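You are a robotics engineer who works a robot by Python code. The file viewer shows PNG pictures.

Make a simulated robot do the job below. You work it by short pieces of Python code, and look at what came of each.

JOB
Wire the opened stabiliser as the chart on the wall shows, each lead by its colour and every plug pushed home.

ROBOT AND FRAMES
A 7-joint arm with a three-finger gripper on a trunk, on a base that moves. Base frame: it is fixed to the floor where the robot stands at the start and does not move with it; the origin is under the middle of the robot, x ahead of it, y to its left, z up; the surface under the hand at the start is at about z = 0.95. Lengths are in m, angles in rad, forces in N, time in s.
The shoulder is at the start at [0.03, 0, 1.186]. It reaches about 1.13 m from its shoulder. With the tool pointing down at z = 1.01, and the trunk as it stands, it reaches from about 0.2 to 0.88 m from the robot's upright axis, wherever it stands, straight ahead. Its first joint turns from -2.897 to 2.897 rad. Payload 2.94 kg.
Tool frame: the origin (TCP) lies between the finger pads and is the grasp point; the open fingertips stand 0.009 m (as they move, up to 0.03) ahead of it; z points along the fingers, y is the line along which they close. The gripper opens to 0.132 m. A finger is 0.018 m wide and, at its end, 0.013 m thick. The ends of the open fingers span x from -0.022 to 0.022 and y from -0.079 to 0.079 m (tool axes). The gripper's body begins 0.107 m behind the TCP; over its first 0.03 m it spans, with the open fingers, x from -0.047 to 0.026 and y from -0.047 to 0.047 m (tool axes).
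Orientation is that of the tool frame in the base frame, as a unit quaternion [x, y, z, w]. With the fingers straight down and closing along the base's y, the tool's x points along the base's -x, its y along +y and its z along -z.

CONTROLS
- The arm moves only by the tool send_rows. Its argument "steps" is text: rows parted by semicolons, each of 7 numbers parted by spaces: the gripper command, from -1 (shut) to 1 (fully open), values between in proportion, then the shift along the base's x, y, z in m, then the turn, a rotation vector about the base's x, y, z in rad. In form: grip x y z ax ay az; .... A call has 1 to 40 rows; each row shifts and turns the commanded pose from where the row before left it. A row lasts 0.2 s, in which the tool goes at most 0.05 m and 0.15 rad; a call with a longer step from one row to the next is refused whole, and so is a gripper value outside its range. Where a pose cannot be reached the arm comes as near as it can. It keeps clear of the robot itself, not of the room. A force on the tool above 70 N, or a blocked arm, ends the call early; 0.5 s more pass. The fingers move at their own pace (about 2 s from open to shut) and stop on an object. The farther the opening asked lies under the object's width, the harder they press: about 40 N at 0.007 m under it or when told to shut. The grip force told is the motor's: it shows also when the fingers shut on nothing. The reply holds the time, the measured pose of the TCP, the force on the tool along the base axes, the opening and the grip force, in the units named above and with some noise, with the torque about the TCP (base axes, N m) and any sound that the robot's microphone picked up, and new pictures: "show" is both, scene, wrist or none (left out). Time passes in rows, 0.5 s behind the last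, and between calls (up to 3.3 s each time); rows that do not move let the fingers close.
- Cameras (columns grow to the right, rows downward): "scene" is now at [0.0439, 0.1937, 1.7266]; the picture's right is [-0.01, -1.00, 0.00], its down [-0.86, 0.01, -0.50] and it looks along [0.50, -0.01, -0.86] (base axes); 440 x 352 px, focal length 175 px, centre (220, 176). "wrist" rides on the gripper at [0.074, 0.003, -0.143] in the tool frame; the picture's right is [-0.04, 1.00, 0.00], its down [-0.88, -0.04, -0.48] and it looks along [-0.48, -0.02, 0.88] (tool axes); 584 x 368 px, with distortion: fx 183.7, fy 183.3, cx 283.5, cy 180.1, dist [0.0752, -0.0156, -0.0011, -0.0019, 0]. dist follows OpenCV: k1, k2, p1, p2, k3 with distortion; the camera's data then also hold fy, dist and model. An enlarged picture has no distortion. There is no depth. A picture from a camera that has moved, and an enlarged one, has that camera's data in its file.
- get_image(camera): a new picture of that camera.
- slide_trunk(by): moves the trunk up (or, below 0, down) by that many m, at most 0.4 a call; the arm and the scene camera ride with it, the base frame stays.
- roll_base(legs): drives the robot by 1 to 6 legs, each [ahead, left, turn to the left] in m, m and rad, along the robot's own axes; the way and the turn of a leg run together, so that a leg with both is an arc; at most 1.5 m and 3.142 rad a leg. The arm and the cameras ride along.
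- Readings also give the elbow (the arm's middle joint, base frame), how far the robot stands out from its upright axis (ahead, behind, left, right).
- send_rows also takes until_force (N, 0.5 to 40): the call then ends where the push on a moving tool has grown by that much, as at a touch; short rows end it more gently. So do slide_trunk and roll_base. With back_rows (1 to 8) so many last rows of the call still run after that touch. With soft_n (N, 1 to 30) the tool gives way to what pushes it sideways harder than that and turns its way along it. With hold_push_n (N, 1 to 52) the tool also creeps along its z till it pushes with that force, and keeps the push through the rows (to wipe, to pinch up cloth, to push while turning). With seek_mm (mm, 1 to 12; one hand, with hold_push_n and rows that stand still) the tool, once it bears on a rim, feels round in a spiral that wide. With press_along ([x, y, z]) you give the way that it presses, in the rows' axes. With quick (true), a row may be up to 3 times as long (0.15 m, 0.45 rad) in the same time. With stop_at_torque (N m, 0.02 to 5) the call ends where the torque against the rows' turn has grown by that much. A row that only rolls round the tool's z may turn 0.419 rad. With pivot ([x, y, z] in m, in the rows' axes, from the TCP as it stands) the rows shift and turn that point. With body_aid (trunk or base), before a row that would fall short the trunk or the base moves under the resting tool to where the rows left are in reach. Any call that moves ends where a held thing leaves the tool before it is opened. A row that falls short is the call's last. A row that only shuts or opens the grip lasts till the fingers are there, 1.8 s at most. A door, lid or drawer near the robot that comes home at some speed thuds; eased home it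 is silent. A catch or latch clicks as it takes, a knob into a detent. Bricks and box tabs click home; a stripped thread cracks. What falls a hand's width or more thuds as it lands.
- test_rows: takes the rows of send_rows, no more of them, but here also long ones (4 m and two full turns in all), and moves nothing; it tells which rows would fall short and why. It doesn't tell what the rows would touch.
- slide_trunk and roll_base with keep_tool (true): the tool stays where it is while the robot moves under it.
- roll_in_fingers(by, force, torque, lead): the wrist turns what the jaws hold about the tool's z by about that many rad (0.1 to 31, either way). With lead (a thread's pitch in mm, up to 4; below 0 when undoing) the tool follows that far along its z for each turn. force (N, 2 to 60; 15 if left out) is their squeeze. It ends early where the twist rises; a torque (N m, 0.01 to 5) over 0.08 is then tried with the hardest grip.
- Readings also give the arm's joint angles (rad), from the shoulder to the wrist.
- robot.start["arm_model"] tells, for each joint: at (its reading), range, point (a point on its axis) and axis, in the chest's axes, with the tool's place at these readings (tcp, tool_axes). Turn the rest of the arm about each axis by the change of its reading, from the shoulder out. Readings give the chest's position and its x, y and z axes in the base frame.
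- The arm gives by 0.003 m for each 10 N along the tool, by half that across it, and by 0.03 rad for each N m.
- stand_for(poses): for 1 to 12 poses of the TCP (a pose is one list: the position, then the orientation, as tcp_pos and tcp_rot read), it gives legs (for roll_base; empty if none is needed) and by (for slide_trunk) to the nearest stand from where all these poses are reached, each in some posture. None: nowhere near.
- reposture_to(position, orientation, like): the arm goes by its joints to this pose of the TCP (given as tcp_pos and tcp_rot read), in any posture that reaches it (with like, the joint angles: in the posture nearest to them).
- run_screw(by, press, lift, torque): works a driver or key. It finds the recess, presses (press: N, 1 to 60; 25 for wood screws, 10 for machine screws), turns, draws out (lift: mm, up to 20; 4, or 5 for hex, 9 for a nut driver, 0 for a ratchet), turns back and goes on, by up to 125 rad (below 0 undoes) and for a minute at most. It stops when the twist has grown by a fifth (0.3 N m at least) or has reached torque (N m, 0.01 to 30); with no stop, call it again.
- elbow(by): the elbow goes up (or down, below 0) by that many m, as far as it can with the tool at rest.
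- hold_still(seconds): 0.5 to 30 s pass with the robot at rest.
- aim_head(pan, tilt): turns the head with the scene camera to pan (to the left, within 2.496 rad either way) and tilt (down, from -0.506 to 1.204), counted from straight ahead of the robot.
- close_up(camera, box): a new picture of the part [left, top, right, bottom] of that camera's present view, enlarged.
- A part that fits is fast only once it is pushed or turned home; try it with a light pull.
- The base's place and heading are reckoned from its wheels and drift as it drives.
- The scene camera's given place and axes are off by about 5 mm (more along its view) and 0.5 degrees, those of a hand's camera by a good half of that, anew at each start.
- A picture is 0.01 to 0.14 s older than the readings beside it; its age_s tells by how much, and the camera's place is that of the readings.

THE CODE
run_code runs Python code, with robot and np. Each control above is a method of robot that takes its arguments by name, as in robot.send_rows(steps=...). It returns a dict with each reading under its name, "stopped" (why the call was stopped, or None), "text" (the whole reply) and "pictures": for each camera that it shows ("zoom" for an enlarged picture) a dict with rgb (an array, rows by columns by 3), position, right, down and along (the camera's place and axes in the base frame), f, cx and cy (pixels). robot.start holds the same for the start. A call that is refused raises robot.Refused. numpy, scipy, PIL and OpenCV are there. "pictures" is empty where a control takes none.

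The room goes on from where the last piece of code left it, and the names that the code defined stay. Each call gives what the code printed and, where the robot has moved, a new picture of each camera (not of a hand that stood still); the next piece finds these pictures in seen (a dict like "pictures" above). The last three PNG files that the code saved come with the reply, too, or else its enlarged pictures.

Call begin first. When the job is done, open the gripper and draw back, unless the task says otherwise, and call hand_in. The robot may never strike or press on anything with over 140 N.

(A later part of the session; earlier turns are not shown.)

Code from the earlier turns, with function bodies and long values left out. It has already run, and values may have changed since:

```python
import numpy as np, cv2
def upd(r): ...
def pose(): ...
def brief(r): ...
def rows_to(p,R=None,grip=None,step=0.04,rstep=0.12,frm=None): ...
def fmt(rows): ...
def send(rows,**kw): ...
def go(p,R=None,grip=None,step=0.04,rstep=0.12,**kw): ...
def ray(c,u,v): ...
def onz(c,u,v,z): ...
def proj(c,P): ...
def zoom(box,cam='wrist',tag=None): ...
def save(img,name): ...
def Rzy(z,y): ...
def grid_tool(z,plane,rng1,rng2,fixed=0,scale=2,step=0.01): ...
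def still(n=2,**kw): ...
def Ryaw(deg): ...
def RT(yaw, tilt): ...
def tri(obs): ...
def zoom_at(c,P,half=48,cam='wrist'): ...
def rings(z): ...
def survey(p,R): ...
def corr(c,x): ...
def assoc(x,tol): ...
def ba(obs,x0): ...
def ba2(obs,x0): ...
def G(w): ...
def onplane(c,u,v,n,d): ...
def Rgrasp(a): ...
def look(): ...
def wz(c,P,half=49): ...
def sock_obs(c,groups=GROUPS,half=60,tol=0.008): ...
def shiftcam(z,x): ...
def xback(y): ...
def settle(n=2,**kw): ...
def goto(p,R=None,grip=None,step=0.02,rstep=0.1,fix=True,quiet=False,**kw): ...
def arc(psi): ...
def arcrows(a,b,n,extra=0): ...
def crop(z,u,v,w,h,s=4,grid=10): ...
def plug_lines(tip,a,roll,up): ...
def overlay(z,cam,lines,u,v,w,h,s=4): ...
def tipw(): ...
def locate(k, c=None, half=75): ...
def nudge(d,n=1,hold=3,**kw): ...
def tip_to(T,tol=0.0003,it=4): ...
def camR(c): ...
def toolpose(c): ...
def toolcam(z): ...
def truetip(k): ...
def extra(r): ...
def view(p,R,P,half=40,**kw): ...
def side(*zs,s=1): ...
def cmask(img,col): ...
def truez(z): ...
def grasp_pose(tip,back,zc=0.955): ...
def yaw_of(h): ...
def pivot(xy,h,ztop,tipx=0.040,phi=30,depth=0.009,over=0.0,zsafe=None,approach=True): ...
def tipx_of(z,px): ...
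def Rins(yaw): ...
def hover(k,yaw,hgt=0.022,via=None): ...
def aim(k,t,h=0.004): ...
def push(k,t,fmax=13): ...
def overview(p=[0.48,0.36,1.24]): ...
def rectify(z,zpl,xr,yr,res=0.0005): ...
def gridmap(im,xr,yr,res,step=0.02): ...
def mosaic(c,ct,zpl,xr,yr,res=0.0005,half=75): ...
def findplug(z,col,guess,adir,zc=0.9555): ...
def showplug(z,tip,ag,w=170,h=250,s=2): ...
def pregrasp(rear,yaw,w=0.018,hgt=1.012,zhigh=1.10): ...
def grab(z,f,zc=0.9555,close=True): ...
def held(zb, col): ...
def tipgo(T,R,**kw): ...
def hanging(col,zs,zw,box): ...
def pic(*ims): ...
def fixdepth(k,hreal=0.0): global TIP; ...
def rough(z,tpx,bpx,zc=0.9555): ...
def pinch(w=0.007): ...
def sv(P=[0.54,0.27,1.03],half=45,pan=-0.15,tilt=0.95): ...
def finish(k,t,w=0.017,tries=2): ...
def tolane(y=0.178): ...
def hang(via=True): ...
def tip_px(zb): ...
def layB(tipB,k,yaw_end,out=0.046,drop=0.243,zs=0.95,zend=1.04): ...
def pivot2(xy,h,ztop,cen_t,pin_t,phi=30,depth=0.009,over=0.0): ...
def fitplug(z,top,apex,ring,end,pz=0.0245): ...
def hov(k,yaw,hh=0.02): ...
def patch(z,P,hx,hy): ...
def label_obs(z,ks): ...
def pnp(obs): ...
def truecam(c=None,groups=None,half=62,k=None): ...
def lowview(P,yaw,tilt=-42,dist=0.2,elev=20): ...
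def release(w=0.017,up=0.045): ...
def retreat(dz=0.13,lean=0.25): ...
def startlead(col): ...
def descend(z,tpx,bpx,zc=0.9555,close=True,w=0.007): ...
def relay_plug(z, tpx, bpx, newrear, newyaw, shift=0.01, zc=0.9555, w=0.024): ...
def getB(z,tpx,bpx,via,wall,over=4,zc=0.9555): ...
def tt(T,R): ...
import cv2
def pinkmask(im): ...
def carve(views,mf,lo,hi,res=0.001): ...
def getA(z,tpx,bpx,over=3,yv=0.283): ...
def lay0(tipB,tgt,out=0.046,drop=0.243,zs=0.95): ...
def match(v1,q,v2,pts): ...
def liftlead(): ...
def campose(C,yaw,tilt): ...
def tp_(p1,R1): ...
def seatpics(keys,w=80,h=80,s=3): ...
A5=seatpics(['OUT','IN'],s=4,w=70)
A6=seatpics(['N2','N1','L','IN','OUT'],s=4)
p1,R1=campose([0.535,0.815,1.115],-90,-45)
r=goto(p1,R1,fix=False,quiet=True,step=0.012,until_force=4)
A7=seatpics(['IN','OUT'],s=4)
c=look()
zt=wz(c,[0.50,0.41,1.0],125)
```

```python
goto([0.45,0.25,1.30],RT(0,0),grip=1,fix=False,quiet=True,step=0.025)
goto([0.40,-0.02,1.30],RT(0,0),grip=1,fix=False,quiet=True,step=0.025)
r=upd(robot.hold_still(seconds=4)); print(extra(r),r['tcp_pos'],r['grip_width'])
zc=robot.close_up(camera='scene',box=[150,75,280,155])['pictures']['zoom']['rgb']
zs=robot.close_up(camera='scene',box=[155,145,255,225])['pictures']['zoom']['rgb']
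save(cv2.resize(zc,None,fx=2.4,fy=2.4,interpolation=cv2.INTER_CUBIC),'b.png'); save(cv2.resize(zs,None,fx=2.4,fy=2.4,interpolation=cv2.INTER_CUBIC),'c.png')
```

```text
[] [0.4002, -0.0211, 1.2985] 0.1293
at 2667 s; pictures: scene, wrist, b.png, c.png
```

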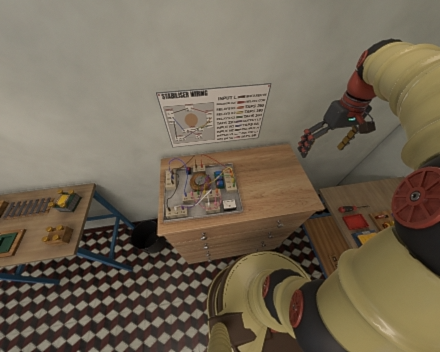

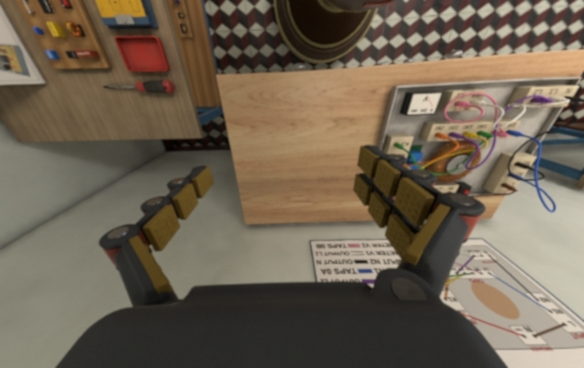

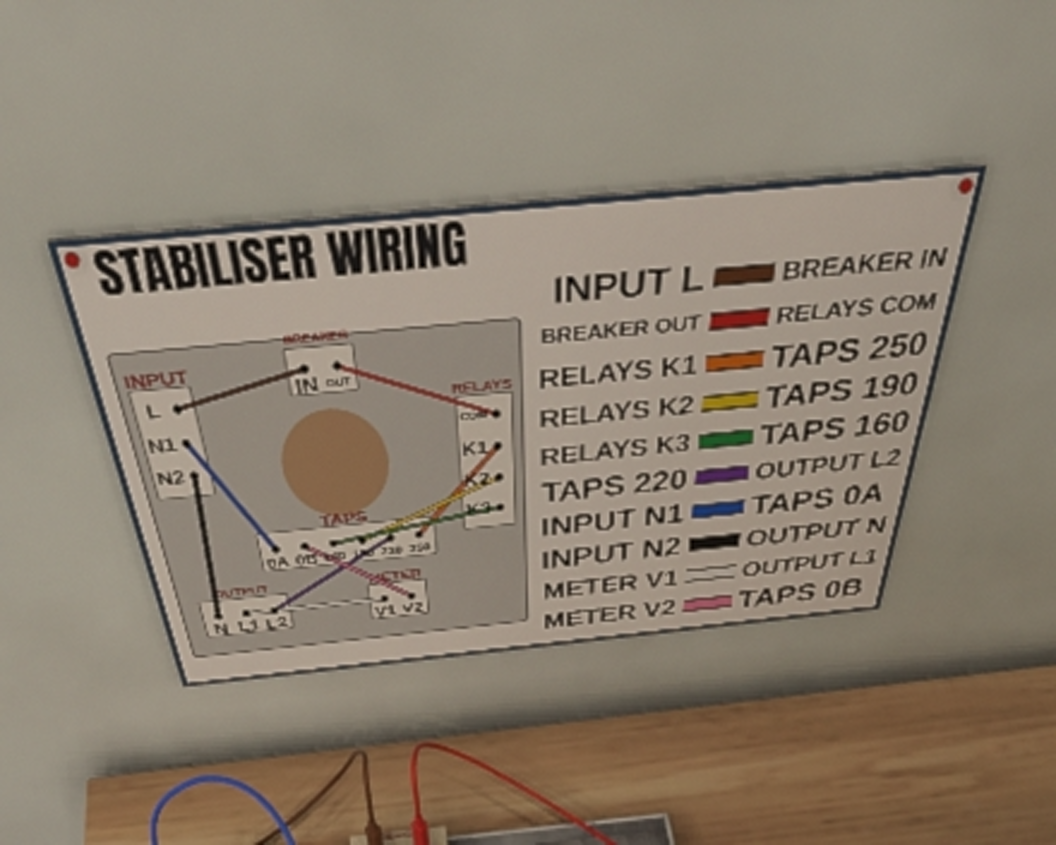

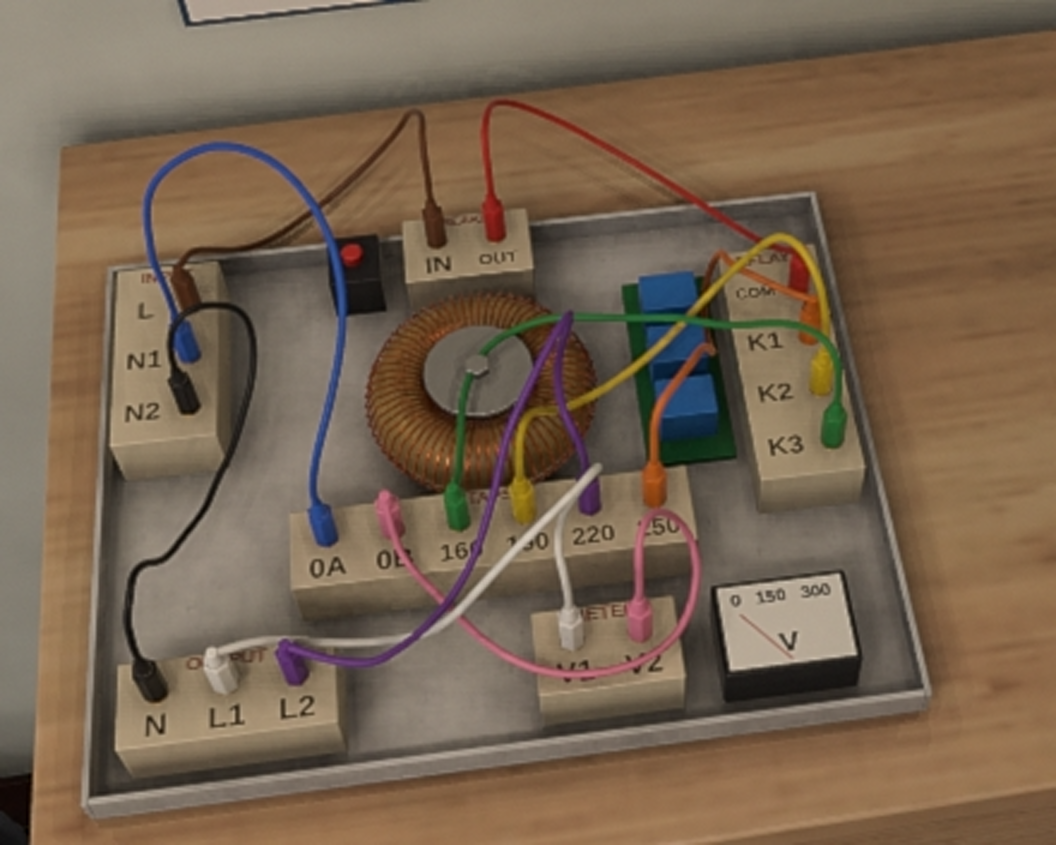

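Request:
hand_in()

```text
Handed in.
```

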